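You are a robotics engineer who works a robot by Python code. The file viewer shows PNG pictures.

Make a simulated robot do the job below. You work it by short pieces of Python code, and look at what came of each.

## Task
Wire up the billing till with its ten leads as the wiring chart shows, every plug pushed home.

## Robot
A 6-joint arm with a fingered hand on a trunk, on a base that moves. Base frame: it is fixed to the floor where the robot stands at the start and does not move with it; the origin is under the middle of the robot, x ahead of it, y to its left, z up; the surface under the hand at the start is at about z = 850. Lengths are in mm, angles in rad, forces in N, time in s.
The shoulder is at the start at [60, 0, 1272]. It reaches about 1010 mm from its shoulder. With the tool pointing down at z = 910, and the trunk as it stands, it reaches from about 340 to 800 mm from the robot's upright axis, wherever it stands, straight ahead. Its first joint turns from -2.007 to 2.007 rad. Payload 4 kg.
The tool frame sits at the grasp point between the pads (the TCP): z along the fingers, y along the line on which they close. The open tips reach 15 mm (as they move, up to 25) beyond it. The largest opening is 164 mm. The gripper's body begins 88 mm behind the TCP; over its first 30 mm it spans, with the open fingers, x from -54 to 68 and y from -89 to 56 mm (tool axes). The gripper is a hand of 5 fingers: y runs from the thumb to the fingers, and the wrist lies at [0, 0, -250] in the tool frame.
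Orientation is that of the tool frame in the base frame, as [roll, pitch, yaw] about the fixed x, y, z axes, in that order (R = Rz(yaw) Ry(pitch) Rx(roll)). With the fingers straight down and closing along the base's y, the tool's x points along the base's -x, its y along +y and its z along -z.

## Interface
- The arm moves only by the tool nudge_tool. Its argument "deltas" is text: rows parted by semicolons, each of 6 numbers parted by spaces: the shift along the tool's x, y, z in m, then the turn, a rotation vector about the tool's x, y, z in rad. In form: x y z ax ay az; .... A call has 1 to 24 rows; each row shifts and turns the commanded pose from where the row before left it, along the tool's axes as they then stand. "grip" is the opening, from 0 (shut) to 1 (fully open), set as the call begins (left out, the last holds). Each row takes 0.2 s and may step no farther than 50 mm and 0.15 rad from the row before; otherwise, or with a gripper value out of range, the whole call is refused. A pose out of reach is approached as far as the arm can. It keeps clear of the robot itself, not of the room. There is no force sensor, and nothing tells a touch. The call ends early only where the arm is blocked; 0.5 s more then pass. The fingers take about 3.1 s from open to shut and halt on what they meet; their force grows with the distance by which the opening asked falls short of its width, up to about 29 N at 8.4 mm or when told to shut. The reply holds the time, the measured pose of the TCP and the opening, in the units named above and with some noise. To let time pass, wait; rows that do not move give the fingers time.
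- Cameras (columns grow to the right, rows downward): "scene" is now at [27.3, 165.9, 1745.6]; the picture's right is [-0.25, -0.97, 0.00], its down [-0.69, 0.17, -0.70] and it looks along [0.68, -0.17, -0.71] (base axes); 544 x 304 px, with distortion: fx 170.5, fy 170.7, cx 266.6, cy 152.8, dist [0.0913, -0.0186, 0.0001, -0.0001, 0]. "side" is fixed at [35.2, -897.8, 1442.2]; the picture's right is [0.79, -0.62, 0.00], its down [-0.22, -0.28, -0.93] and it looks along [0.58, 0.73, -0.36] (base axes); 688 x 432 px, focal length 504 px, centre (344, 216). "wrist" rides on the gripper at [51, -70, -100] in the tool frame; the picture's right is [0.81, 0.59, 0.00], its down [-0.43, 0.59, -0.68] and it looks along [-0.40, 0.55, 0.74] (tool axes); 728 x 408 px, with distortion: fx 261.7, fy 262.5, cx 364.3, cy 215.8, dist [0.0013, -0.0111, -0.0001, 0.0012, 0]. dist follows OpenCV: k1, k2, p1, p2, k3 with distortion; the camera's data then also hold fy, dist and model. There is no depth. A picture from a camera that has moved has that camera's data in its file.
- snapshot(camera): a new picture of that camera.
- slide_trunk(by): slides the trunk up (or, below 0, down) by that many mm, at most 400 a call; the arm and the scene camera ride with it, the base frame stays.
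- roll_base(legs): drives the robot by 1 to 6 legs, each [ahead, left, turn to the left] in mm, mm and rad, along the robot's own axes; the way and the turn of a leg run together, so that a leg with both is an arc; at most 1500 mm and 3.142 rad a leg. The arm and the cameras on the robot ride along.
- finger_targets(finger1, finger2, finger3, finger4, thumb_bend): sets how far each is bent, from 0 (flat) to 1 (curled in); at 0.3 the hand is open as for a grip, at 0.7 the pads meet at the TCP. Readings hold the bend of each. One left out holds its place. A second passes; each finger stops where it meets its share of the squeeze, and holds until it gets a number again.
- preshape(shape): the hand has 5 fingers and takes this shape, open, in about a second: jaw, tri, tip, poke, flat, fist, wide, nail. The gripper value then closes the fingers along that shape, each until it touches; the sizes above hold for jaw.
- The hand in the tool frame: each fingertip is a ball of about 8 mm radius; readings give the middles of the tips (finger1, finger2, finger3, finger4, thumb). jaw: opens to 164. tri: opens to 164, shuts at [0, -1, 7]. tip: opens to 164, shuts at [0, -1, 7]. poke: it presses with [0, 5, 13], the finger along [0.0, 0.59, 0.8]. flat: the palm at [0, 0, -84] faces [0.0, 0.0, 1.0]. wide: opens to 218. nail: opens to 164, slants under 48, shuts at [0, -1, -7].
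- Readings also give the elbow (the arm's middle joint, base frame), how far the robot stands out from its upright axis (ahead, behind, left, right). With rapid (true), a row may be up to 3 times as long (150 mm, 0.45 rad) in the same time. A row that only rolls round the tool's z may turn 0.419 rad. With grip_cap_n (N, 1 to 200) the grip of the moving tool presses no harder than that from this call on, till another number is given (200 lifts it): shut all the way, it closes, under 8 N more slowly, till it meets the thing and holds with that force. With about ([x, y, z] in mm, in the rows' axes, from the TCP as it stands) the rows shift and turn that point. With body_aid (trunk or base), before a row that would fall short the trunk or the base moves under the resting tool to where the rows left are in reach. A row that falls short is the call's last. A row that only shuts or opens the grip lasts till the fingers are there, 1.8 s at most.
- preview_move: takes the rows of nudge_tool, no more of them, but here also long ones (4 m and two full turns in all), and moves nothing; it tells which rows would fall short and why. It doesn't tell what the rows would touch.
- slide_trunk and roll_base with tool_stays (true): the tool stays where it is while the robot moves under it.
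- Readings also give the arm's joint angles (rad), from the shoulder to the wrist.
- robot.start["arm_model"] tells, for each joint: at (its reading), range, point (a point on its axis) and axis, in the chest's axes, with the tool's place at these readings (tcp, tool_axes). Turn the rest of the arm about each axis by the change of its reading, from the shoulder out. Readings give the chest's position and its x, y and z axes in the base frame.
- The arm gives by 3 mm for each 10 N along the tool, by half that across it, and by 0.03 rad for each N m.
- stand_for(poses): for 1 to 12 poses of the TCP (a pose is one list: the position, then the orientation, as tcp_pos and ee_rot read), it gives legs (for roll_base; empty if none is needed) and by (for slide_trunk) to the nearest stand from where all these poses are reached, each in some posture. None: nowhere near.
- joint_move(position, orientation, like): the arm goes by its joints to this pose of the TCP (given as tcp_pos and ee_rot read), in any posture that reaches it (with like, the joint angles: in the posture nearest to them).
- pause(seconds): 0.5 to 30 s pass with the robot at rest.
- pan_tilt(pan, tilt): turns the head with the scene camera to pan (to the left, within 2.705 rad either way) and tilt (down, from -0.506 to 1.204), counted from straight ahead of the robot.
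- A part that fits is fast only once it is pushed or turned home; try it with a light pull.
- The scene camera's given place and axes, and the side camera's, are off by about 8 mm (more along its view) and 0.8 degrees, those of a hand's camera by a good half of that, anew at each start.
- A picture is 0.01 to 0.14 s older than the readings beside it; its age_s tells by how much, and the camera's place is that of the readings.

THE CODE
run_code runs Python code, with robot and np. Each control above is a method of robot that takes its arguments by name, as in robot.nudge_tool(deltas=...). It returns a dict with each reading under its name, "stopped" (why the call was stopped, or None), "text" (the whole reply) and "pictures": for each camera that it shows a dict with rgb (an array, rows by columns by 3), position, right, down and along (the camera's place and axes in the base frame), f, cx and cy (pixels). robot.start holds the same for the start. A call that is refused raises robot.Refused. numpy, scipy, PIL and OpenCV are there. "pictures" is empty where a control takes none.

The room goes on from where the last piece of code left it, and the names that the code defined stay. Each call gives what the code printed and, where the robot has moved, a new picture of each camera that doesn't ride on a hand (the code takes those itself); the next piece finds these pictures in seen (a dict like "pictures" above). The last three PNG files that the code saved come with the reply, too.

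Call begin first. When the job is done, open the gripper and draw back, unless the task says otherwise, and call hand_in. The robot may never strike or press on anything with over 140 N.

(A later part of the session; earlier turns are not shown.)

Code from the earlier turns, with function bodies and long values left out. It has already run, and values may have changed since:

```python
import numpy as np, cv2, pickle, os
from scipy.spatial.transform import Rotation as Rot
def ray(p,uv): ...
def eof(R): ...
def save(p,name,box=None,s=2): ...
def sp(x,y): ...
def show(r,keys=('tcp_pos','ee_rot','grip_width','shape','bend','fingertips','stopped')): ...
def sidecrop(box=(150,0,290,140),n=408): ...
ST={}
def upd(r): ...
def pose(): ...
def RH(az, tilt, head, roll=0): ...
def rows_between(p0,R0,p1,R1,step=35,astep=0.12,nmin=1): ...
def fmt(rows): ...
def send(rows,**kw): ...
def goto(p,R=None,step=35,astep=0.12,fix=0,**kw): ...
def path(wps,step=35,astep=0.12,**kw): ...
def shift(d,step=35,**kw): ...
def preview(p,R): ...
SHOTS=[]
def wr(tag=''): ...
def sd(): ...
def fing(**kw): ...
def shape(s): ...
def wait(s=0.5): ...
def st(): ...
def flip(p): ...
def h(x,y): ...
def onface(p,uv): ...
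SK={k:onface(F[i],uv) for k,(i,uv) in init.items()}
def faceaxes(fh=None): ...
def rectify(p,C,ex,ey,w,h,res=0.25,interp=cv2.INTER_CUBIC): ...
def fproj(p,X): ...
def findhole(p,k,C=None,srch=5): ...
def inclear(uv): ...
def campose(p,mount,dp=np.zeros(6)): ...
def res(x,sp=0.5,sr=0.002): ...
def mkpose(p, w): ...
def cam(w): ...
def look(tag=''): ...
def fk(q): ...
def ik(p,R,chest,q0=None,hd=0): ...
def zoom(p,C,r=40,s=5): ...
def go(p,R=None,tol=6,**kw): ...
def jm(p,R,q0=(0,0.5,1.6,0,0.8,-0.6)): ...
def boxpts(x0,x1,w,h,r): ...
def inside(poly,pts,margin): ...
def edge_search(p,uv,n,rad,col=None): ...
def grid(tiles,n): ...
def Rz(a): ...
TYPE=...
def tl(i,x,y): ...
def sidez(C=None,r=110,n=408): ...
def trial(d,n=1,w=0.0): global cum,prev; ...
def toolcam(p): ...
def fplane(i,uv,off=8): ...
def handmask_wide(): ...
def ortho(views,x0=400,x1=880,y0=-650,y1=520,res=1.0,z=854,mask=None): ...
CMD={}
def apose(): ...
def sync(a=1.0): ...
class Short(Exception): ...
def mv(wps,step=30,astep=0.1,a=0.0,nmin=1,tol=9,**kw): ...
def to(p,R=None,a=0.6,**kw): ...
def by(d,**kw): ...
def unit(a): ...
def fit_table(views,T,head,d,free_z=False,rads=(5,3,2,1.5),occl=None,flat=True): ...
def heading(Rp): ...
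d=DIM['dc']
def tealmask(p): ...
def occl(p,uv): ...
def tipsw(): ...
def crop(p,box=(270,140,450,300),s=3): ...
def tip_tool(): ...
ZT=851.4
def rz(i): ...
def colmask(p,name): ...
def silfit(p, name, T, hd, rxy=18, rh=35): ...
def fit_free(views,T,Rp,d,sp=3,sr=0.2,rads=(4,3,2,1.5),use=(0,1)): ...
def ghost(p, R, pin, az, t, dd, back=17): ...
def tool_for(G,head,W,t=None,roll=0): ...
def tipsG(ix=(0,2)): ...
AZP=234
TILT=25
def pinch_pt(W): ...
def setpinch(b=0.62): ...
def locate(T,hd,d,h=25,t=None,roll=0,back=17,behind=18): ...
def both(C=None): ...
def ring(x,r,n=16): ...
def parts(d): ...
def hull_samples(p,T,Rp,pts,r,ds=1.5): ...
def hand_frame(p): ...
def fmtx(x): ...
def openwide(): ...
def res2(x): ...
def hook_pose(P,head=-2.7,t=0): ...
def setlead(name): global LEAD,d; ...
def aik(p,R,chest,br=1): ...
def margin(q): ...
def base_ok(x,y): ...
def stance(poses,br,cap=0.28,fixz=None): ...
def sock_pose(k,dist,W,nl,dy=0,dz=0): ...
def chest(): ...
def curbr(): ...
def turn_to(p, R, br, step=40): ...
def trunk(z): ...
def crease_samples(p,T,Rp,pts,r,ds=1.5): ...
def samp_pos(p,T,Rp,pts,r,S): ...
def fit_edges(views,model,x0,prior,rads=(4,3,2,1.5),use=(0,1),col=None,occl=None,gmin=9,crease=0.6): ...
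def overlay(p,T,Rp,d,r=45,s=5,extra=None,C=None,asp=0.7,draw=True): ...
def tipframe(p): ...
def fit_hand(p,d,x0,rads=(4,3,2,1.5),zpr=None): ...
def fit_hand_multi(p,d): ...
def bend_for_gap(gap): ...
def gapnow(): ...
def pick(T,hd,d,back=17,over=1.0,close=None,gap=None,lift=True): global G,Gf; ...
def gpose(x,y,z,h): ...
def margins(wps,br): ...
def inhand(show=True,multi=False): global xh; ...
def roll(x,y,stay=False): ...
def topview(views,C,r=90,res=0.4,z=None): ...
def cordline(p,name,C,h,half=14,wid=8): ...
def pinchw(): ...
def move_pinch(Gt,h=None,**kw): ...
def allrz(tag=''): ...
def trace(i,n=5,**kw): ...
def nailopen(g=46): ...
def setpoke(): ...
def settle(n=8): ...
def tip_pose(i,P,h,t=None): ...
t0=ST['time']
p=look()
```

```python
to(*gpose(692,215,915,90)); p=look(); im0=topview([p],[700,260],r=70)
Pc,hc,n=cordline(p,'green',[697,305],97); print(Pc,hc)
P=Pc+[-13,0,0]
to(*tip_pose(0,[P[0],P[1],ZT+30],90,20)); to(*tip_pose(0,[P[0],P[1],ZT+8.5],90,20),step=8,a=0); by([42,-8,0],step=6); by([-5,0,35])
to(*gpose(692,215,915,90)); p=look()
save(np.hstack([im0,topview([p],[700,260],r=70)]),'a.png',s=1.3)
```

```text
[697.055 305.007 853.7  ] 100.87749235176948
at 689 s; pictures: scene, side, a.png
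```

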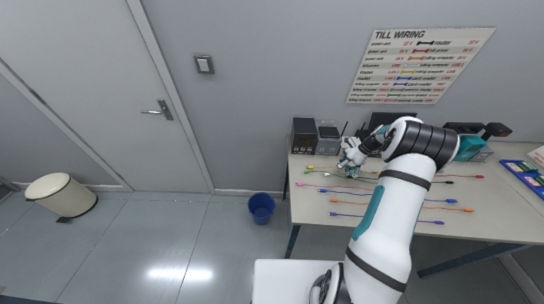

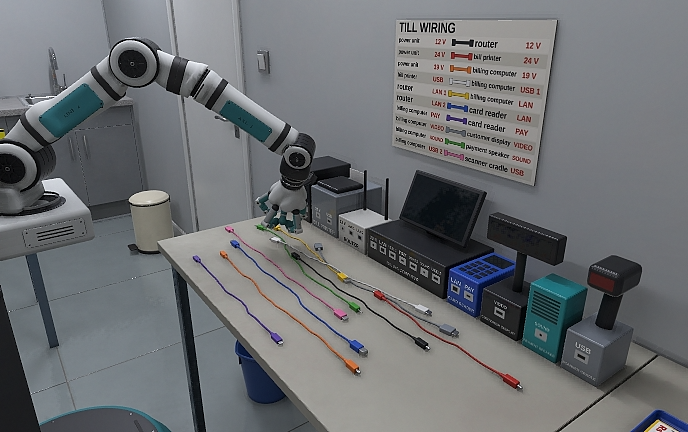

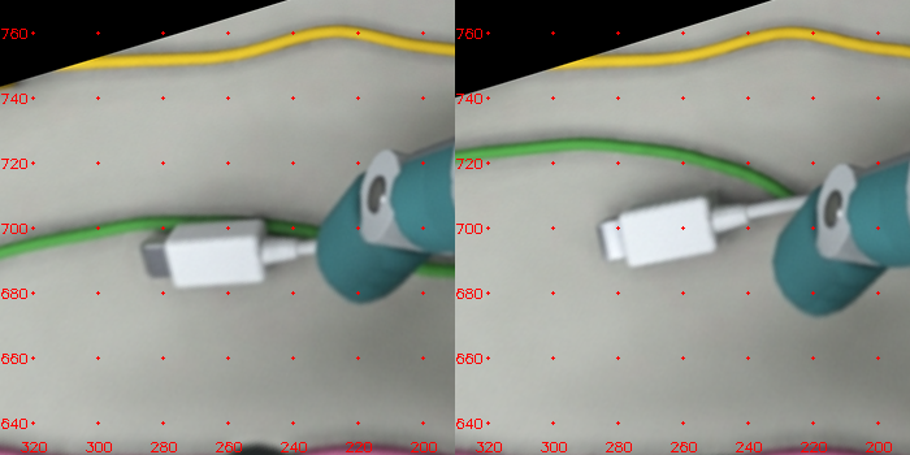

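```python
P=np.array([713,296])
to(*tip_pose(0,[P[0],P[1],ZT+30],90,20)); to(*tip_pose(0,[P[0],P[1],ZT+8.5],90,20),step=8,a=0); by([18,-12,0],step=6); by([10,-28,0],step=6); by([-5,0,35])
setpoke(); TILT=20; PZ=-2.0
def pinch_pt(W): return 0.325*(W/2+6.5)*unit(54)+np.array([0,0,PZ])
to(*gpose(703,232,900,97)); p=look(); im0=topview([p],[700,260],r=70)
T,Rp,inf=fit_table([p],np.array([697,277,856]),99,d,occl=occl); hd=heading(Rp); print(T,hd,inf['n'],inf['rms'])
save(np.hstack([im0,overlay(p,T,Rp,d,r=50)]),'a.png',s=1.3)
```

```text
[698.866 275.259 856.21 ] 98.30316800430464 131 0.30162109658778585
at 699 s; pictures: scene, side, a.png
```

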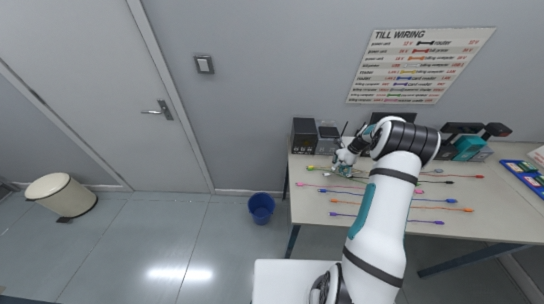

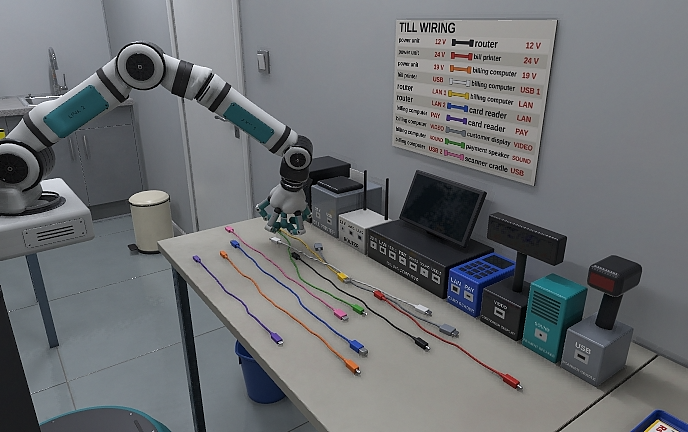

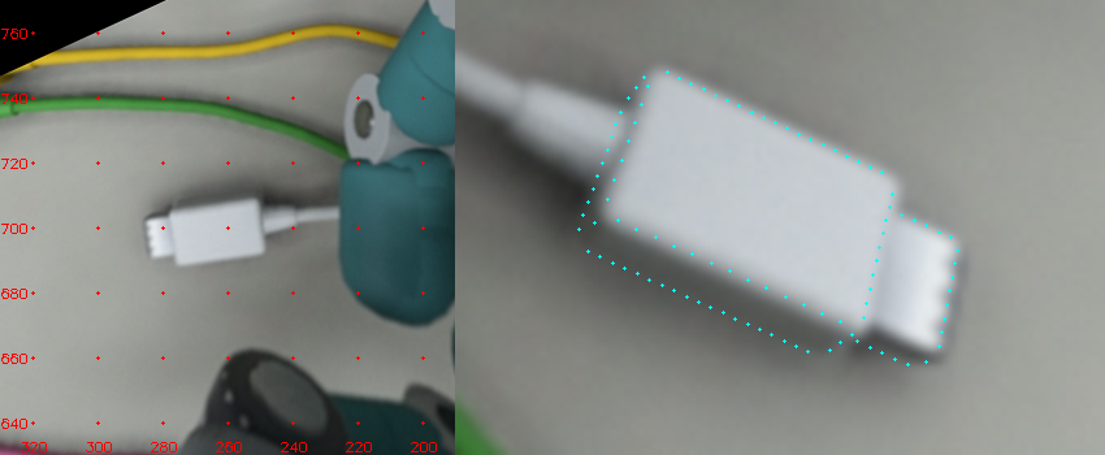

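```python
G=T-17*unit(hd); G[2]=ZT+8; Gf=Rz(np.radians(hd)); W=d['W']; ims=[]
def both(C=None): ims.append(np.vstack([crop(look(),box=(300,150,440,270)),sidez(G if C is None else C,r=25,n=420)]))
to(*tool_for(G+[0,0,15],hd,W),a=0.5,step=15); to(*tool_for(G+[0,0,4],hd,W),a=0.5,step=6); to(*tool_for(G,hd,W),a=0); print(ST['tcp_pos'],CMD['p'])
fing(finger1=0.53,finger3=0.53); wait(0.8); s1=(rz(0),rz(2)); fing(finger1=0.85,finger3=0.85); print(s1); print(tipsG(),rz(0),rz(2),round(gapnow(),1),ST['tcp_pos'])
wait(.5); print(tipsG(),rz(0),rz(2),round(gapnow(),1)); both()
by([0,0,8],step=2); print(tipsG(),rz(0),rz(2),round(gapnow(),1)); both(G+[0,0,8])
save(np.hstack(ims),'a.png',s=1)
```

```text
[699.6, 262.2, 857.8] [700.576 263.542 859.149]
((27.7, -0.2, -5.8), (27.2, -0.6, -5.5))
[[-0.1, -14.3, -0.3], [0.2, 13.0, -0.4]] (15.1, -1.6, 1.7) (12.7, 1.3, 1.7) 27.4 [700.2, 259.7, 861.4]
[[-0.1, -14.2, -0.2], [0.2, 12.8, -0.4]] (14.8, -1.5, 1.5) (12.7, 1.3, 1.7) 27.0
[[1.3, -14.2, 3.8], [2.1, 15.4, 4.6]] (15.4, -0.5, 1.8) (15.1, 1.7, 1.3) 29.7
at 706 s; pictures: scene, side, a.png
```

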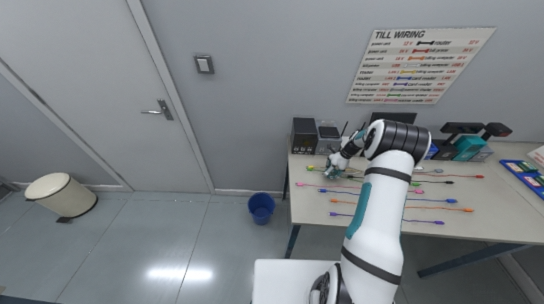

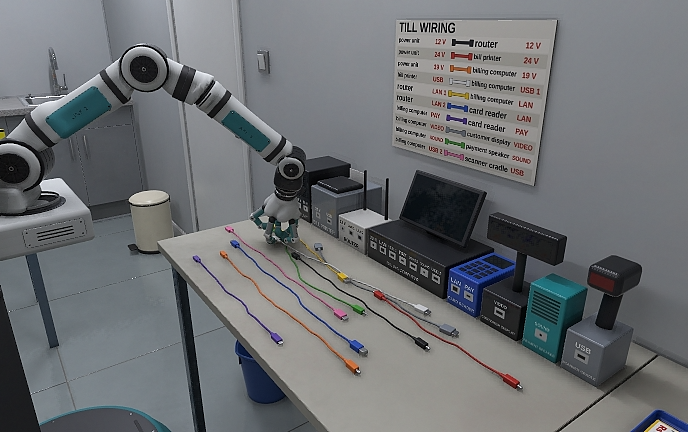

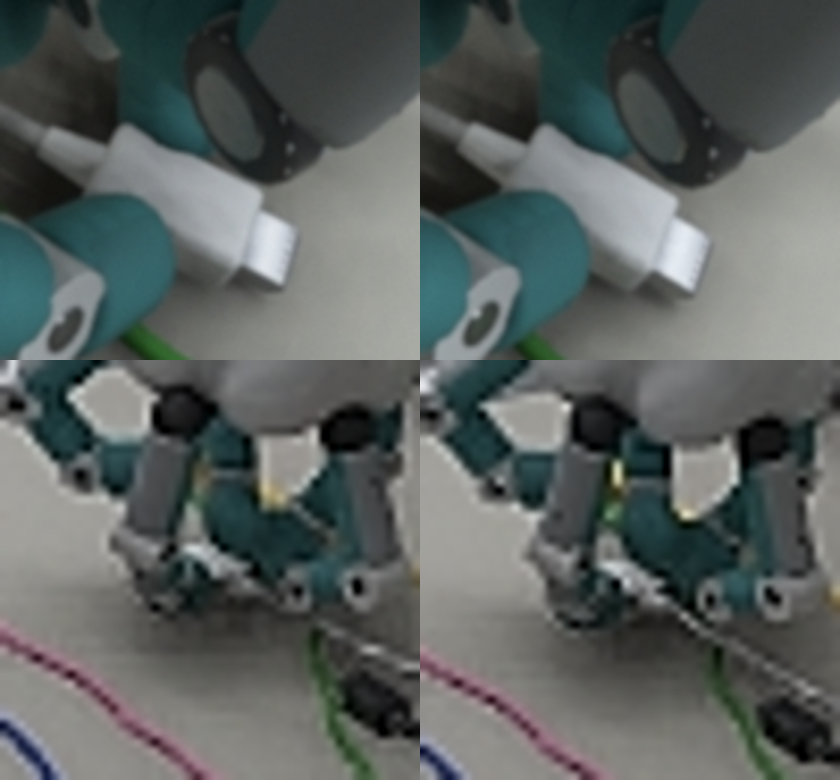

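```python
def fit_hand(p,d,x0,rads=(4,3,2,1.5),zpr=None):
    O,Rg,ro,ya,gap=tipframe(p); x0=np.array(x0,float); pr=np.array([17,0,-2 if zpr is None else zpr,ro,0,ya]); sig=np.array([6,0.6,2.5,.1,.25,.1])
    def model(x,p_):
        Rp=Rg@Rot.from_euler('xyz',x[3:]).as_matrix(); return O+Rp@x[:3],Rp,d
    x,inf=fit_edges([p],model,x0,lambda x:(x-pr)/sig,rads=rads,occl=occl)
    return x,model(x,p)[:2],inf
def fit_hand_multi(p,d):
    O,Rg,ro,ya,gap=tipframe(p); best=None
    for a in (14,17,20):
        for pit,z in ((-.15,-3),(0,-3),(.15,-3),(-.15,0),(0,0),(.15,0)):
            x,tr,inf=fit_hand(p,d,[a,0,z,ro,pit,ya],rads=(3,2,1.5))
            sc=sum((w*np.exp(-(((samp_pos(p,*tr,*parts(d)[k],S)-m)*S[:,3:5]).sum(1)/.6)**2)).sum() for _,k,S,m,w in inf['M'])
            if best is None or sc>best[0]: best=(sc,x,tr,inf)
    return best[1:]
tiles=[]; by([0,0,15],step=5); p,Tp,Rp=inhand(multi=True)
for k in range(3):
    mv([(CMD['p']+[0,0,2],None),(CMD['p'],None)]*10); wait(2); p,Tp,Rp=inhand(); print(ST['time'],rz(0),rz(2))
save(np.hstack(tiles),'a.png',s=1)
```

```text
inhand [19.4 -0.7 -2.3 -0.8  9.7  1.4] n 84 0.28 tip(tool) [-11.3 -15.7  17.4] rpy [ -1.1   9.7 100. ] tips roll,yaw,gap [ 1.7 -1.9] 29.7
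inhand [19.6 -0.5 -2.6 -0.2 10.5  1.7] n 83 0.29 tip(tool) [-11.6 -15.3  18. ] rpy [ -0.5  10.5 100.4] tips roll,yaw,gap [ 1.7 -1.9] 29.7
713.7 (15.4, -0.5, 1.8) (15.1, 1.7, 1.3)
inhand [19.6 -0.6 -2.5 -0.4 10.6  2. ] n 81 0.28 tip(tool) [-11.6 -15.4  18. ] rpy [ -0.7  10.6 100.6] tips roll,yaw,gap [ 1.7 -1.9] 29.7
720.0 (15.4, -0.5, 1.8) (15.1, 1.7, 1.3)
inhand [19.6 -0.5 -2.5 -0.6 10.8  1.9] n 83 0.29 tip(tool) [-11.6 -15.3  18.1] rpy [ -0.9  10.8 100.5] tips roll,yaw,gap [ 1.7 -1.9] 29.7
726.6 (15.4, -0.5, 1.8) (15.1, 1.7, 1.3)
at 727 s; pictures: scene, side, a.png
```

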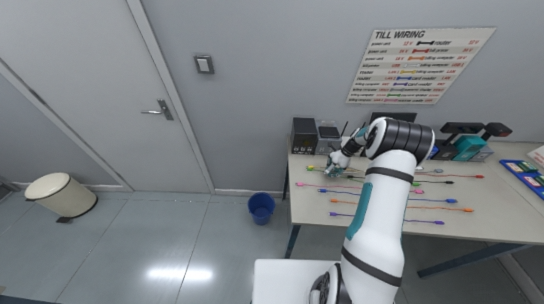

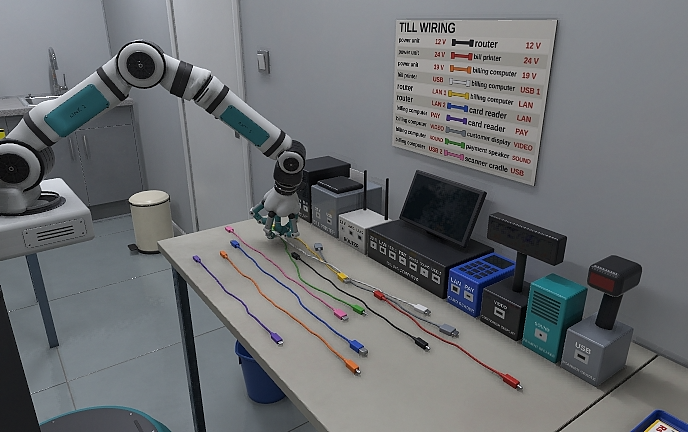

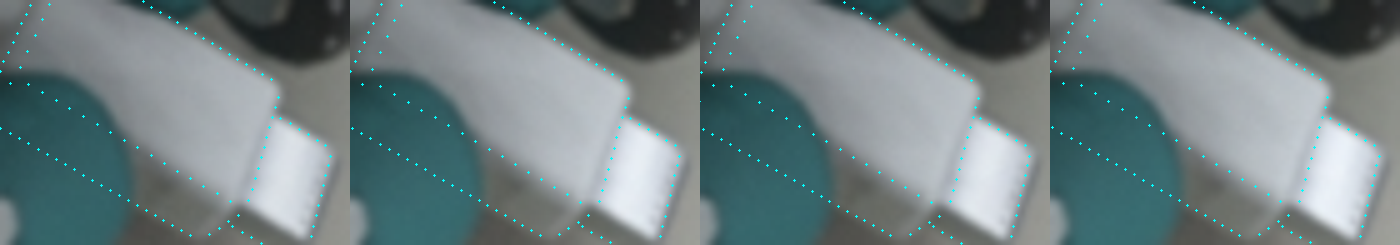

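```python
def held(): 
    g=gapnow(); assert d['W']+9<g<d['W']+16.5,('lost',g); return round(g,1)
fing(finger4=0.88); settle(); allrz(); tiles=[]; inhand()
wps=[gpose(705,240,915,90),gpose(725,210,925,45)]; print(margins(wps,2)); mv(wps,step=12,astep=0.07,a=0.6); print(held())
roll(100,640,True); print(held()); roll(200,745,True); print(held())
wps=[gpose(770,208,915,0)]; print(margins(wps,2)); mv(wps,step=12,astep=0.07,a=0.6); print(held())
p,Tp,Rp=inhand(); save(np.hstack(tiles),'b.png',s=1); save(p,'a.png',s=1.3)
```

```text
728.4 fingers [0.7, 0.76, 0.69, 0.8, 1.0] [(15.4, -0.5, 1.8), (27.6, 0.4, -32.4), (15.1, 1.7, 1.3), (11.5, 0.4, -26.6), (-29.9, -0.3, -39.8)]
inhand [19.1 -0.3 -2.9 -1.1  7.8 -0.2] n 86 0.26 tip(tool) [-11.1 -15.9  17. ] rpy [-1.4  7.8 98.5] tips roll,yaw,gap [ 1.7 -1.9] 29.7
[0.32, 0.52]
29.7
base [100.5, 632.4, 0.009] tcp [727.2, 204.0, 924.9] q [0.775, 1.023, 0.0, 0.993, 0.382, 1.148, 2.047] []
29.7
base [199.6, 746.6, 0.0] tcp [726.4, 202.5, 925.0] q [0.974, 1.11, 0.0, 0.831, 0.356, 1.288, 1.887] []
29.7
[0.33]
29.7
inhand [18.9  0.1 -2.7 -1.4  1.6 -3.4] n 61 0.24 tip(tool) [-10.9 -17.7  14.1] rpy [-1.1  1.6 -3.6] tips roll,yaw,gap [ 1.7 -1.9] 29.7
at 745 s; pictures: scene, side, b.png, a.png
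```

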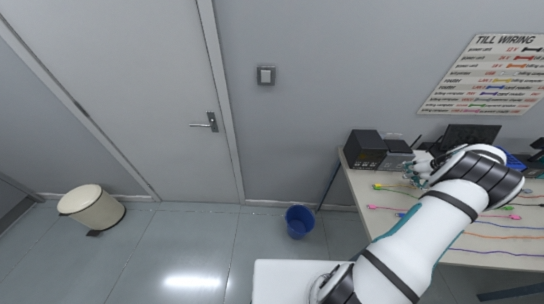

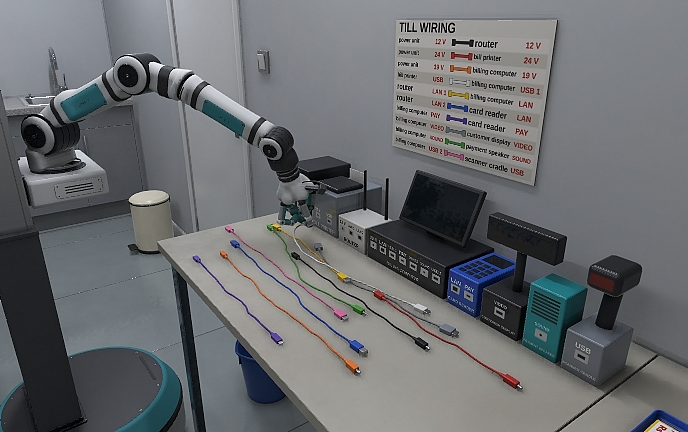

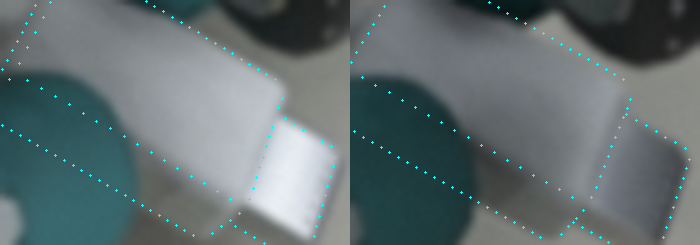

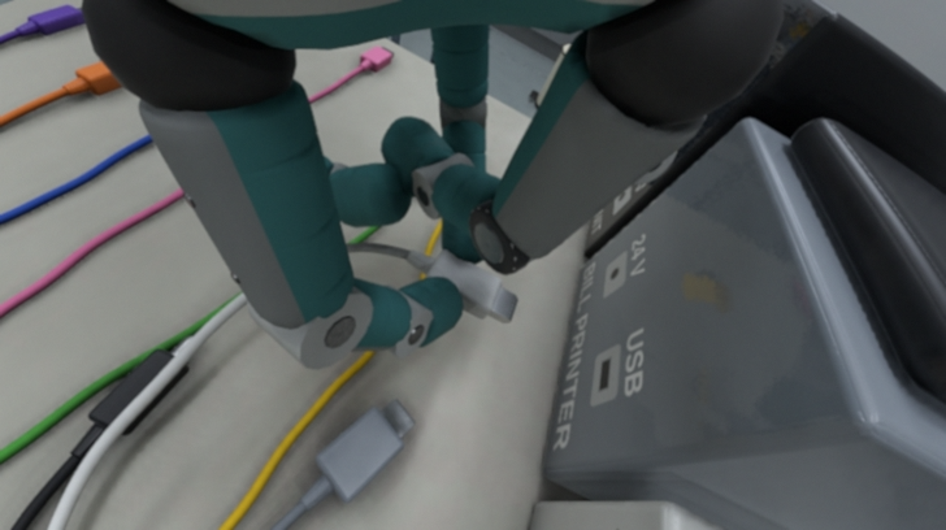

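```python
for k in range(4):
    fing(finger4=0.86); settle(4); print(ST['bend'],rz(3),rz(4),held())
    if rz(3)[0]<-10: break
tiles=[]; p,Tp,Rp=inhand(); save(np.hstack([crop(p,box=(280,100,460,280)),sidez(r=50,n=540)]),'a.png',s=1)
```

```text
[0.7, 0.76, 0.69, 0.83, 1.0] (-1.8, 0.5, -20.9) (-28.9, 0.0, -40.7) 29.7
[0.7, 0.76, 0.69, 0.86, 1.0] (-13.1, 0.7, -20.2) (-29.0, 0.2, -40.6) 29.7
inhand [20.4  0.3 -3.7 -1.7  6.7  1.5] n 86 0.3 tip(tool) [-12.8 -16.   17.8] rpy [-1.4  6.7  1.3] tips roll,yaw,gap [ 1.7 -1.9] 29.7
at 749 s; pictures: scene, side, a.png
```

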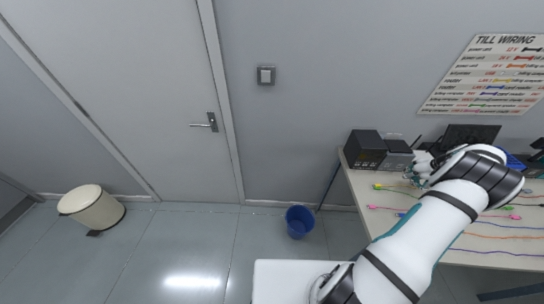

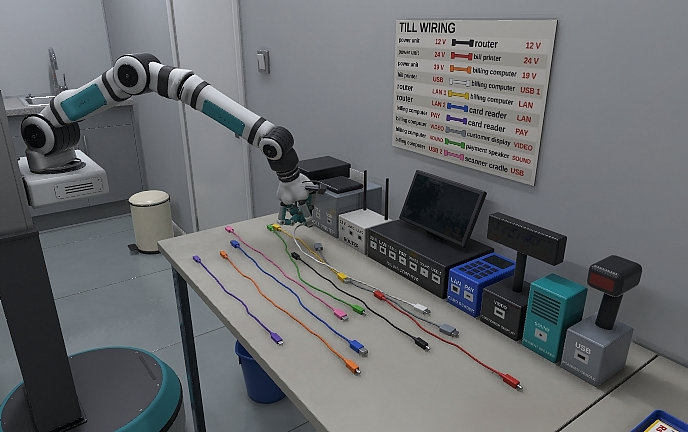

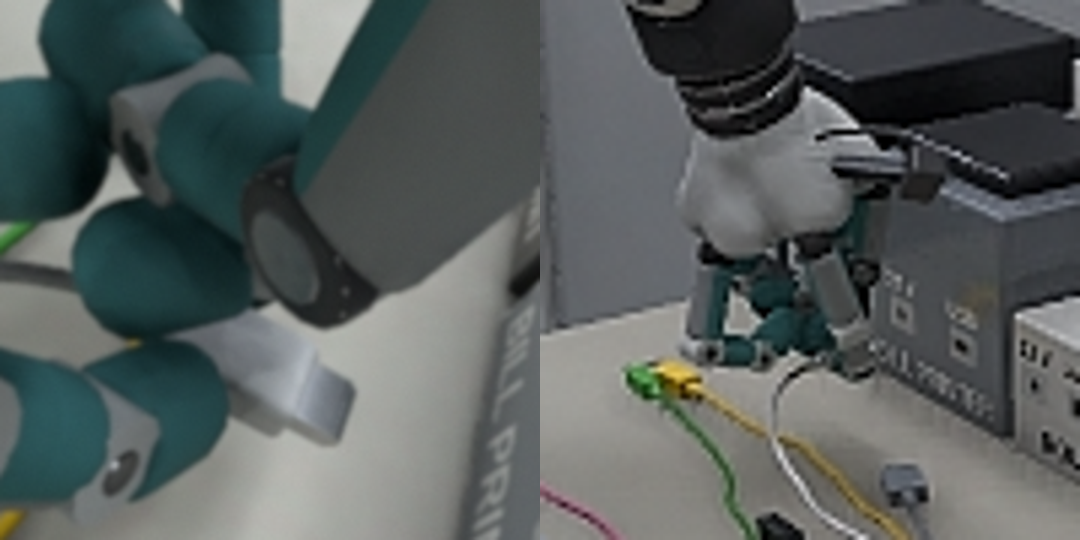

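```python
n_,l_,u_=faceaxes(); RF=np.stack([n_,l_,u_],1)
def grab_inhand(p,Tp,Rp):
    global IH; IH=(((Tp+Rp@[d['nl'],0,0])-p['tcp'])@p['R'],p['R'].T@Rp)
def aim_pose(k,dist,dy=0,dz=0,pitch=0,yaw=0):
    R=RF@Rot.from_euler('yz',[pitch,yaw],degrees=True).as_matrix()@IH[1].T
    return SK[k]+RF@[-dist,dy,dz]-R@IH[0],R
def holebox(k,C=None):
    hw,hh={'dc':(7.5,7.5),'jack':(5.5,5.5),'usb':(14,6.5),'lan':(13.7,10),'hdmi':(16,6.5),'usbc':(10.3,4.6)}[TYPE[LEAD]]; C=SK[k] if C is None else C
    a=np.linspace(0,2*np.pi,24,endpoint=False)
    P=np.c_[np.cos(a)*hw/2,np.sin(a)*hh/2] if d.get('round') else np.array([[s*hw/2,t*hh/2] for s,t in [(x,y) for x in np.linspace(-1,1,9) for y in(-1,1)]+[(x,y) for x in(-1,1) for y in np.linspace(-1,1,5)]])
    pl=np.array([[s*12.7,t*9.3] for s in(-1,1) for t in(-1,1)]); P=np.r_[P,pl]
    return C+P[:,:1]*l_+P[:,1:]*u_
def check(k,fit=True,multi=False,draw=True):
    if fit: p,Tp,Rp=inhand(show=False,multi=multi)
    else: p=look(); Rp=p['R']@IH[1]; Tp=p['tcp']+p['R']@IH[0]-Rp@[d['nl'],0,0]
    tip=Tp+Rp@[d['nl'],0,0]; print('  tip rel socket',((tip-SK[k])@RF).round(1),'ang',Rot.from_matrix(RF.T@Rp).as_euler('xyz',degrees=True).round(1),'cmd',((CMD['p']+CMD['R']@IH[0]-SK[k])@RF).round(1))
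    tiles.append(np.vstack([overlay(p,Tp,Rp,d,r=36,s=6,C=SK[k]-n_*8,extra=holebox(k),asp=0.8),overlay(p,Tp,Rp,d,r=36,s=6,C=SK[k]-n_*8,asp=0.8,draw=False)]))
    return p,Tp,Rp
grab_inhand(p,Tp,Rp); K='prnUSB'; tiles=[]
print(margins([aim_pose(K,25,0,3),aim_pose(K,-9)],2))
to(*aim_pose(K,25,0,0),step=12,astep=0.06); p,Tp,Rp=check(K)
to(*aim_pose(K,6),step=6,a=0.4); p,Tp,Rp=check(K)
save(np.hstack(tiles),'a.png',s=1)
```

```text
[0.35, 0.26]
inhand [19.6 -0.  -5.8  1.3  2.6  2.2] n 76 0.3 tip(tool) [-13.5 -14.7  17.8] rpy [ 3.  -4.1 -2. ] tips roll,yaw,gap [ 2.6 -2.8] 27.5
  tip rel socket [-26.    3.6  -0.9] ang [ 3.  -4.1  0.7] cmd [-25.3   1.3  -0.4]
inhand [ 18.2   0.2  -6.  -13.8  -2.2   0.6] n 62 0.34 tip(tool) [-11.1 -16.7  15.4] rpy [-12.   -8.9  -3.7] tips roll,yaw,gap [ 0.1 -2.7] 26.9
  tip rel socket [-6.6 -0.4  1.8] ang [-12.   -8.9  -1. ] cmd [-5.6  0.6 -0.1]
at 752 s; pictures: scene, side, a.png
```

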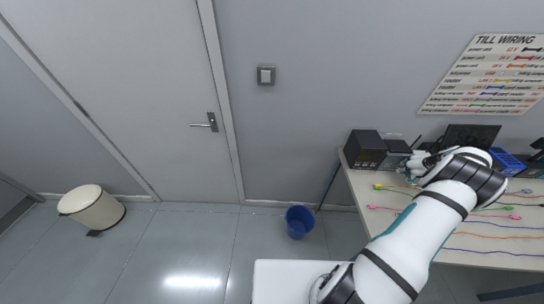

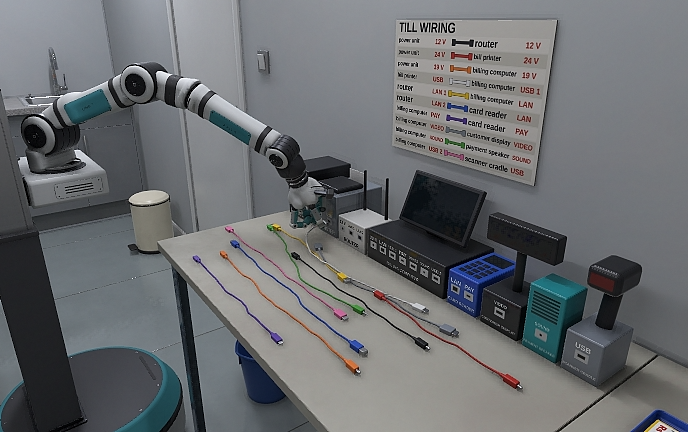

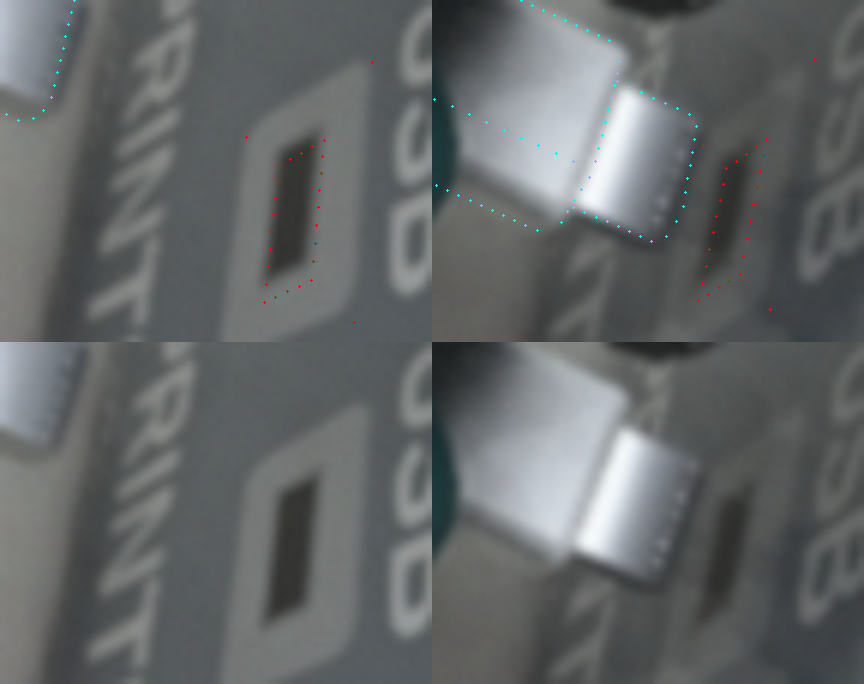

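```python
allrz()
ps=[cam(SHOTS[i]) for i in (-4,-3,-2,-1)]
for q in ps: print(q['tips'][[0,2,3]].tolist())
save(np.hstack([crop(q,box=(300,160,420,270),s=3) for q in ps]),'a.png',s=1)
```

```text
752.3 fingers [0.7, 0.76, 0.7, 0.86, 1.0] [(13.9, -0.2, 1.4), (27.6, 0.4, -32.4), (13.7, 1.4, 1.8), (-14.4, 0.5, -20.7), (-29.0, 0.2, -40.6)]
[[14.5, -5.2, 1.8], [-10.2, 11.2, 1.3], [-10.8, -3.9, -26.6]]
[[14.5, -5.2, 1.8], [-10.2, 11.2, 1.3], [12.7, 3.4, -20.2]]
[[13.0, -3.6, 2.0], [-10.2, 11.2, 1.3], [13.8, 4.0, -20.7]]
[[13.2, -4.5, 1.4], [-9.2, 10.3, 1.8], [13.8, 4.0, -20.7]]
at 752 s; pictures: a.png
```

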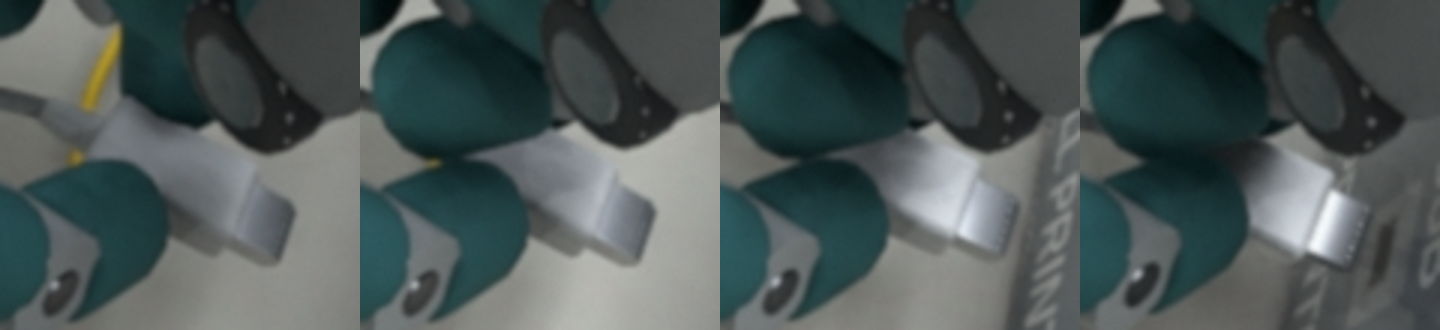

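```python
mv([(CMD['p']-n_*22+[0,10,-8],None),gpose(790,222,ZT+13,-3)],step=14); print(gapnow())
fing(finger1=0.6,finger3=0.6); by([-15,0,45]); settle()
fing(finger1=0.5,finger3=0.5); fing(finger4=0.6); settle(); setpoke()
to(*gpose(760,222,900,-3)); p=look(); save(topview([p],[790,210],r=70),'a.png',s=1.3)
```

```text
25.379125280434707
at 765 s; pictures: scene, side, a.png
```

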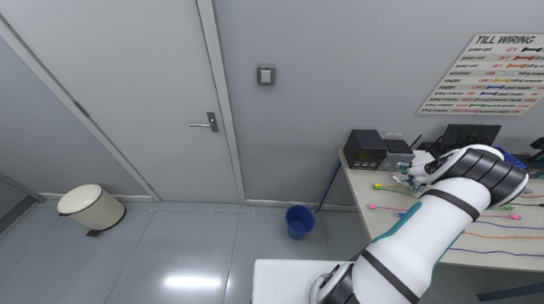

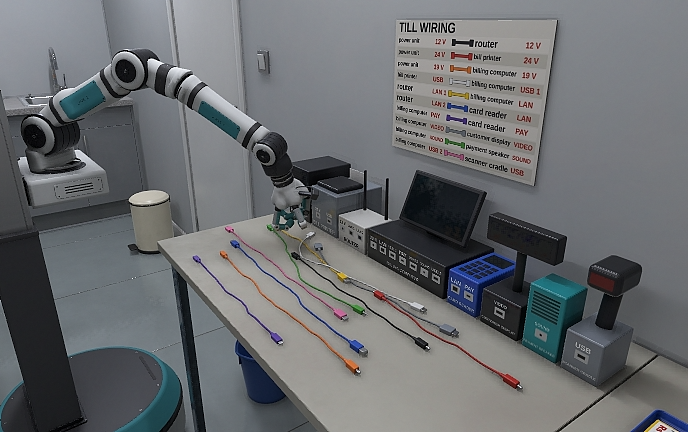

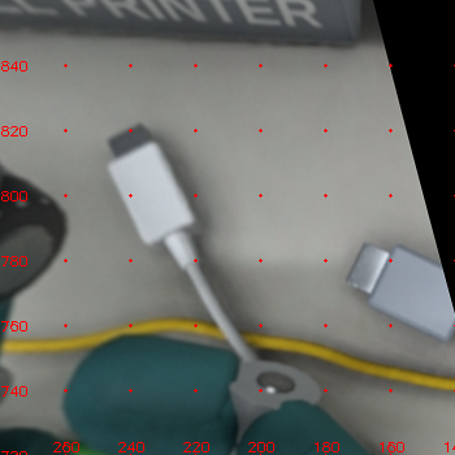

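```python
TILT=18; PZ=-5.0
T,Rp,inf=fit_table([p],np.array([812,238,856]),27,d,occl=occl,rads=(4,3,2,1.5)); hd=heading(Rp); print(T,hd,inf['n'],inf['rms']); tiles=[overlay(p,T,Rp,d,r=35)]
def pick(T,hd,back=18,tw=0.5,b0=0.53,c=0.9):
    global G,Gf
    G=T-back*unit(hd); G[2]=ZT+8; Gf=Rz(np.radians(hd)); W=d['W']
    to(*tool_for(G+[0,0,18],hd,W),a=0.5,step=15); to(*tool_for(G+[0,0,5],hd,W),a=0.5,step=6); to(*tool_for(G,hd,W),a=0)
    fing(finger1=b0,finger3=b0)
    if tw: wait(tw)
    s1=(rz(0),rz(2)); fing(finger1=c,finger3=c); print(' start',s1); print(' shut',tipsG(),rz(0),rz(2),round(gapnow(),1))
    for k in range(3):
        if gapnow()<W+13: break
        fing(finger1=c,finger3=c); print(' shut',tipsG(),rz(0),rz(2),round(gapnow(),1))
pick(T,hd); inhand(multi=True)
by([0,0,6],step=2); print(tipsG(),rz(0),rz(2),round(gapnow(),1)); inhand(multi=True)
fing(finger1=0.9,finger3=0.9); print(tipsG(),rz(0),rz(2),round(gapnow(),1)); inhand(multi=True)
save(np.hstack(tiles),'a.png',s=1)
```

```text
[811.19  237.104 856.25 ] 26.406362042422 110 0.31536589759572653
 start ((25.7, 0.1, -8.7), (25.3, 0.1, -9.4))
 shut [[-0.3, -12.9, -0.6], [0.5, 14.6, -0.5]] (13.9, -0.1, -3.5) (14.6, 1.0, -3.3) 27.5
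inhand [19.2 -0.3 -3.5 -7.8  6.2  8.7] n 87 0.3 tip(tool) [-14.8 -13.8  11.1] rpy [-7.7  6.5 34.9] tips roll,yaw,gap [ 0.  -1.4] 27.5
[[1.2, -12.1, 4.8], [2.0, 15.4, 4.9]] (13.9, -0.1, -3.5) (14.6, 1.0, -3.3) 27.5
inhand [19.5 -0.1 -2.2 -3.8 -1.6 -2.6] n 84 0.33 tip(tool) [-12.3 -18.7   6.5] rpy [-3.6 -1.3 23.5] tips roll,yaw,gap [ 0.  -1.4] 27.5
[[5.5, -12.8, 1.2], [5.6, 14.2, 1.3]] (13.1, -2.3, 1.6) (13.8, 2.5, 1.6) 27.1
inhand [18.5 -0.9 -2.4 -3.8 -1.1  0.1] n 92 0.29 tip(tool) [-13.1 -19.2  11.7] rpy [-3.7 -0.8 26.3] tips roll,yaw,gap [ 0. -0.] 27.1
at 773 s; pictures: scene, side, a.png
```

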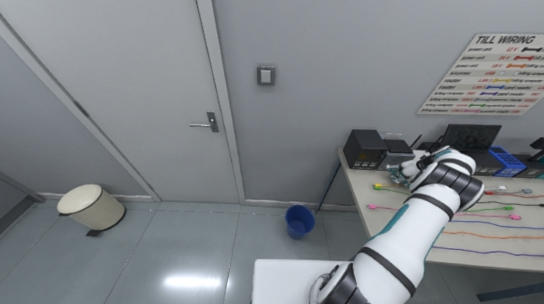

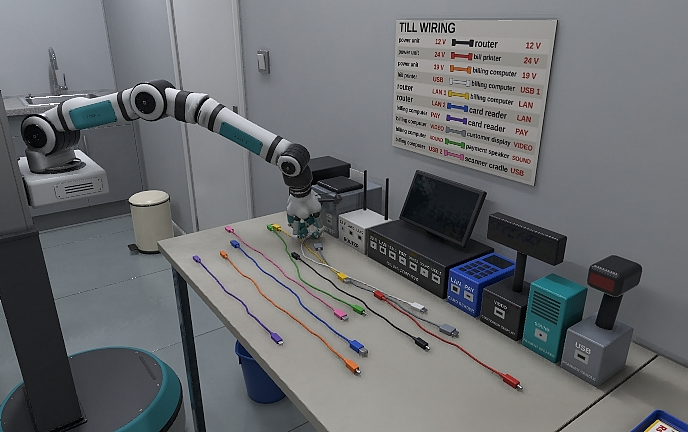

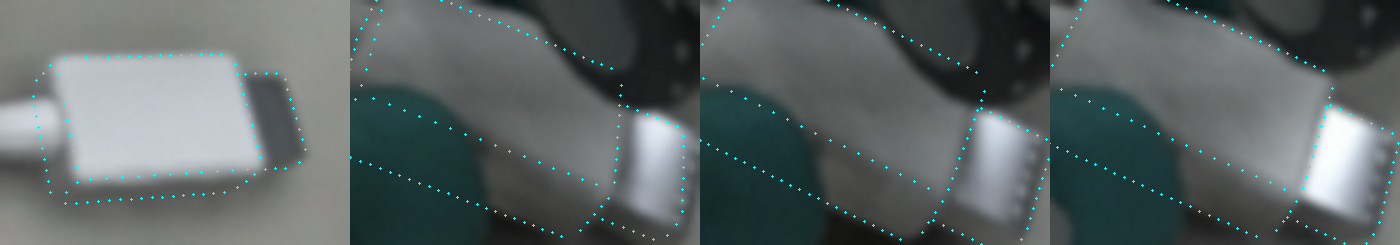

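```python
THM=np.zeros((408,728),np.uint8); cv2.fillPoly(THM,[np.array([[358,150],[358,182],[369,204],[388,215],[408,205],[540,105],[540,20],[420,20]])],1)
def occl(p,uv):
    m=tealmask(p)|THM; u=np.clip(uv.round().astype(int),0,[727,407]); return m[u[:,1],u[:,0]]>0
def move_pinch(Gt,h=None,t=None,**kw):
    tt=tip_tool(); c=(tt[0]+tt[2])/2; R=CMD['R'] if h is None else RH(AZP,TILT if t is None else t,h); return to(np.array(Gt,float)-R@c,R,**kw)
g=pinchw(); print(g); tiles=[]; inhand()
g[2]=ZT+7.3
move_pinch(g,hd,18,a=0); print(tipsG())
move_pinch(g,hd,25,a=0,astep=0.04); print(tipsG(),gapnow()); inhand()
move_pinch(g,hd,31,a=0,astep=0.04); print(tipsG(),gapnow()); inhand()
by([0,0,12],step=4); print(tipsG(),gapnow()); p,Tp,Rp=inhand()
save(np.hstack(tiles),'a.png',s=1)
```

```text
[799.693 232.179 860.619]
inhand [18.5 -0.9 -2.7 -4.  -1.8  0.3] n 78 0.24 tip(tool) [-13.2 -19.2  11.7] rpy [-3.8 -1.6 26.5] tips roll,yaw,gap [ 0. -0.] 27.1
[[6.0, -13.8, 0.9], [6.2, 14.6, 0.8]]
[[6.2, -12.8, 0.9], [6.4, 15.6, 0.6]] 28.424109484731442
inhand [19.  -0.6 -3.2 -4.9  2.8  0.1] n 70 0.26 tip(tool) [-13.4 -18.7  14.6] rpy [-5.1 -4.  26.3] tips roll,yaw,gap [-0.4 -0.1] 28.4
[[5.7, -13.5, 1.2], [6.1, 14.7, 0.4]] 28.270479302622373
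inhand [18.6 -0.7 -2.  -2.4  4.2 -0.2] n 74 0.25 tip(tool) [-12.9 -18.8  14.9] rpy [-2.8 -8.1 26.1] tips roll,yaw,gap [-1.4 -0.2] 28.3
[[7.7, -12.7, 11.8], [8.1, 15.6, 11.0]] 28.270479302622373
inhand [18.5 -1.  -1.8 -2.8  4.1  1.7] n 68 0.23 tip(tool) [-13.3 -18.4  14.6] rpy [-3.5 -8.6 27.8] tips roll,yaw,gap [-1.4 -0.2] 28.3
at 778 s; pictures: scene, side, a.png
```

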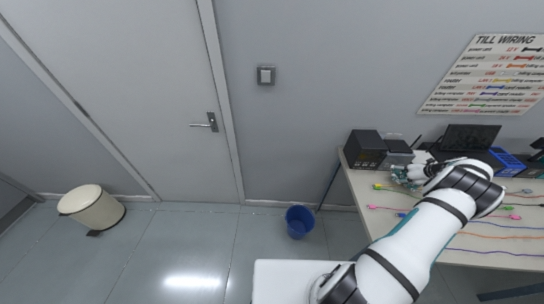

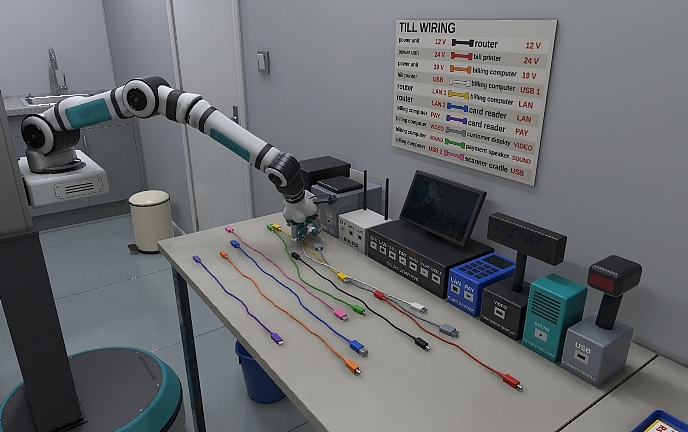

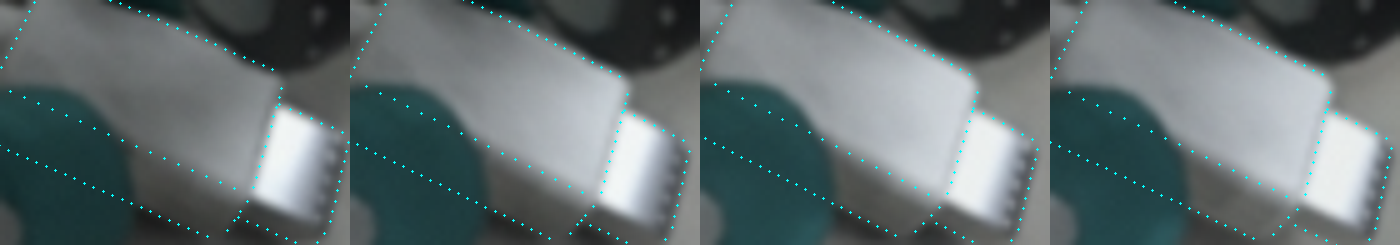

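```python
def tuck4():
    for k in range(5):
        fing(finger4=0.86)
        if k: wait(.5)
        if rz(3)[0]<-11: break
    print('f4',rz(3),ST['bend'])
by([0,0,15],step=8); tuck4(); tiles=[]; p,Tp,Rp=inhand(); grab_inhand(p,Tp,Rp); print(held()); tiles=[]
HV=[]
def holeoff(p,k):
    o,sc,P=findhole(p,k,srch=4)
    if o is None: return None,0
    v=ray(p,o)[0]; D=SK[k]-p['position']; dl=v*(D@v)-D
    if sc>0.75: HV.append((p['id'],k,o,sc))
    return dl,sc
to(*aim_pose(K,28,0,0,pitch=-3),step=12,astep=0.06); p,Tp,Rp=check(K)
for k in ('prnUSB','prn24'): dl,sc=holeoff(p,k); print(k,(dl@RF).round(2),round(sc,2))
to(*aim_pose(K,14,0,0,pitch=-3),step=7,a=0.4); p,Tp,Rp=check(K)
for k in ('prnUSB','prn24'): dl,sc=holeoff(p,k); print(k,(dl@RF).round(2),round(sc,2))
save(np.hstack(tiles),'a.png',s=1)
```

```text
f4 (-11.7, 0.5, -19.6) [0.69, 0.76, 0.7, 0.86, 1.0]
inhand [19.1 -0.2 -3.8  4.8  8.4  6.8] n 15 0.28 tip(tool) [-16.9 -16.5  23. ] rpy [ 3.  -4.2 32.8] tips roll,yaw,gap [4.4 5.9] 15.4
Traceback (most recent call last):
  File "code73", line 8, in <module>
    by([0,0,15],step=8); tuck4(); tiles=[]; p,Tp,Rp=inhand(); grab_inhand(p,Tp,Rp); print(held()); tiles=[]
                                                                                          ~~~~^^
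  File "code66", line 3, in held
    g=gapnow(); assert d['W']+9<g<d['W']+16.5,('lost',g); return round(g,1)
                       ^^^^^^^^^^^^^^^^^^^^^^
AssertionError: ('lost', 15.409737181405788)
at 782 s; pictures: scene, side
```

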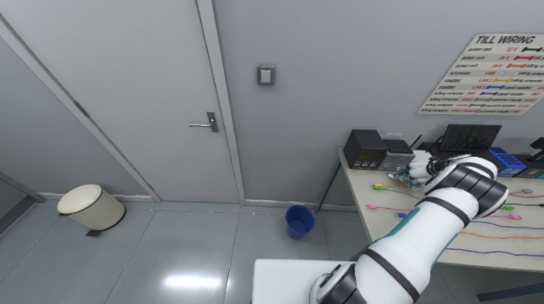

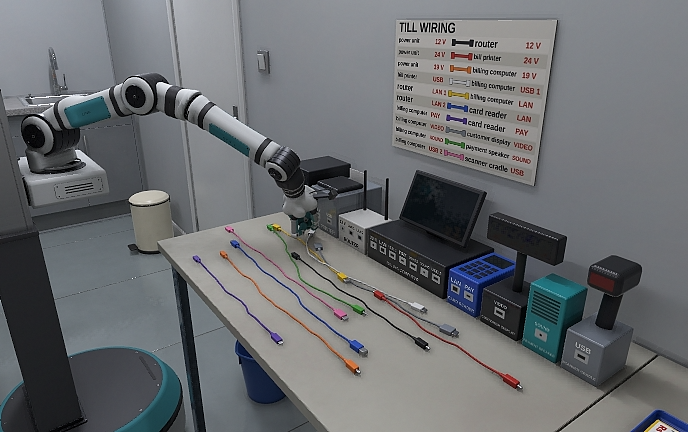

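```python
def reset_hand():
    fing(finger1=0.5,finger3=0.5); fing(finger4=0.6); settle(); setpoke()
allrz(); fing(finger1=0.6,finger3=0.6); to(*gpose(765,215,905,10)); reset_hand()
p=look(); save(topview([p],[790,220],r=70),'a.png',s=1.3)
```

```text
782.2 fingers [0.69, 0.76, 0.7, 0.86, 1.0] [(6.3, -3.1, 8.2), (27.1, -0.4, -30.6), (8.0, 2.5, 6.6), (-11.7, 0.5, -19.6), (-28.7, -0.2, -41.2)]
at 792 s; pictures: scene, side, a.png
```

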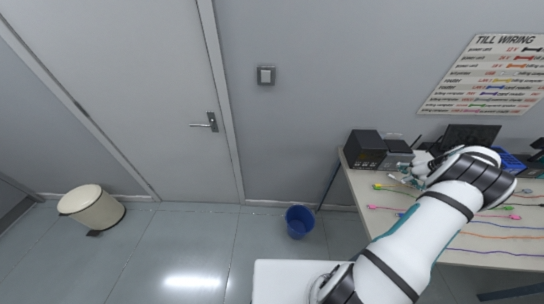

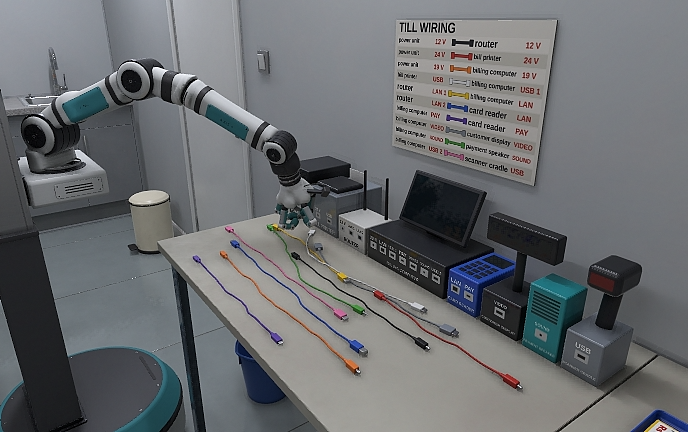

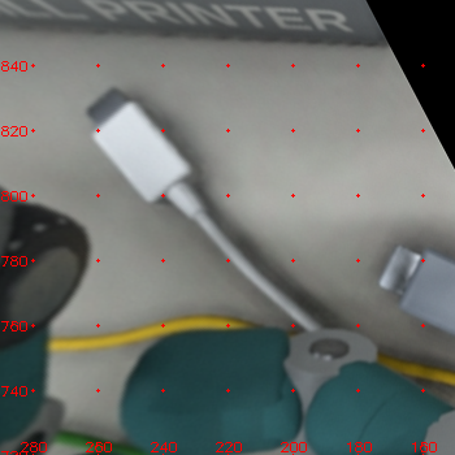

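```python
TILT=26; PZ=7.0
fing(finger1=0.55); settle(); fing(finger1=0.62); tuck4(); settle(); allrz()
P=np.array([803,212])
to(*tip_pose(0,[P[0],P[1],ZT+30],-3,22)); to(*tip_pose(0,[P[0],P[1],ZT+8.5],-3,22),step=8,a=0); by([-14,14,0],step=6); by([-18,12,0],step=6); by([4,-3,35])
to(*gpose(750,235,895,5)); p=look(); save(topview([p],[790,220],r=70),'a.png',s=1.3)
```

```text
f4 (-15.3, 1.3, -19.2) [0.62, 0.76, 0.75, 0.85, 1.0]
 800.3 fingers [0.62, 0.76, 0.75, 0.86, 1.0] [(23.8, -0.2, 7.1), (27.1, -0.4, -30.6), (27.6, -0.3, -31.6), (-14.9, 0.0, -19.1), (-28.6, 0.0, -40.2)]
at 807 s; pictures: scene, side, a.png
```

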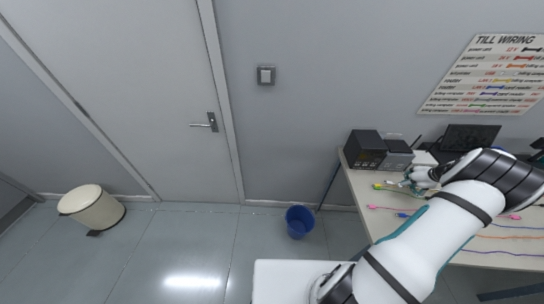

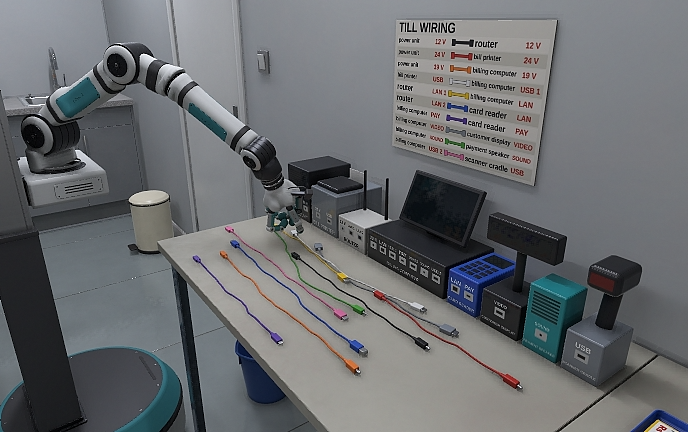

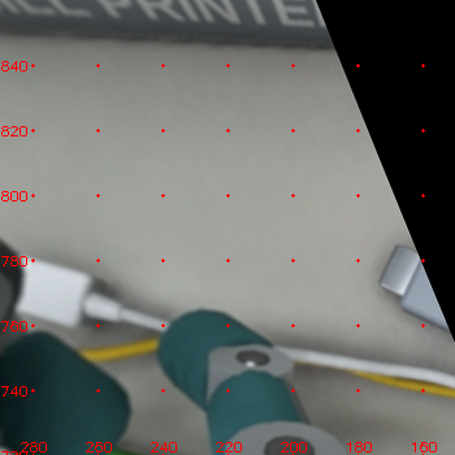

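```python
def push(P0,P1,h=-3,t=15,i=0,z=8.5,step=6,up=35):
    P1=np.atleast_2d(P1)
    to(*tip_pose(i,[P0[0],P0[1],ZT+32],h,t)); to(*tip_pose(i,[P0[0],P0[1],ZT+z],h,t),step=8,a=0)
    mv([tip_pose(i,[q[0],q[1],ZT+z],h,t) for q in P1],step=step)
    dv=np.r_[(P1[-2] if len(P1)>1 else np.array(P0))-P1[-1],0]; by(dv/np.linalg.norm(dv)*4); by([0,0,up],a=0.5)
push([766,310],[[740,305],[700,275]])
to(*gpose(700,265,900,5)); p=look(); save(topview([p],[750,260],r=90),'a.png',s=1.3)
```

```text
at 815 s; pictures: scene, side, a.png
```

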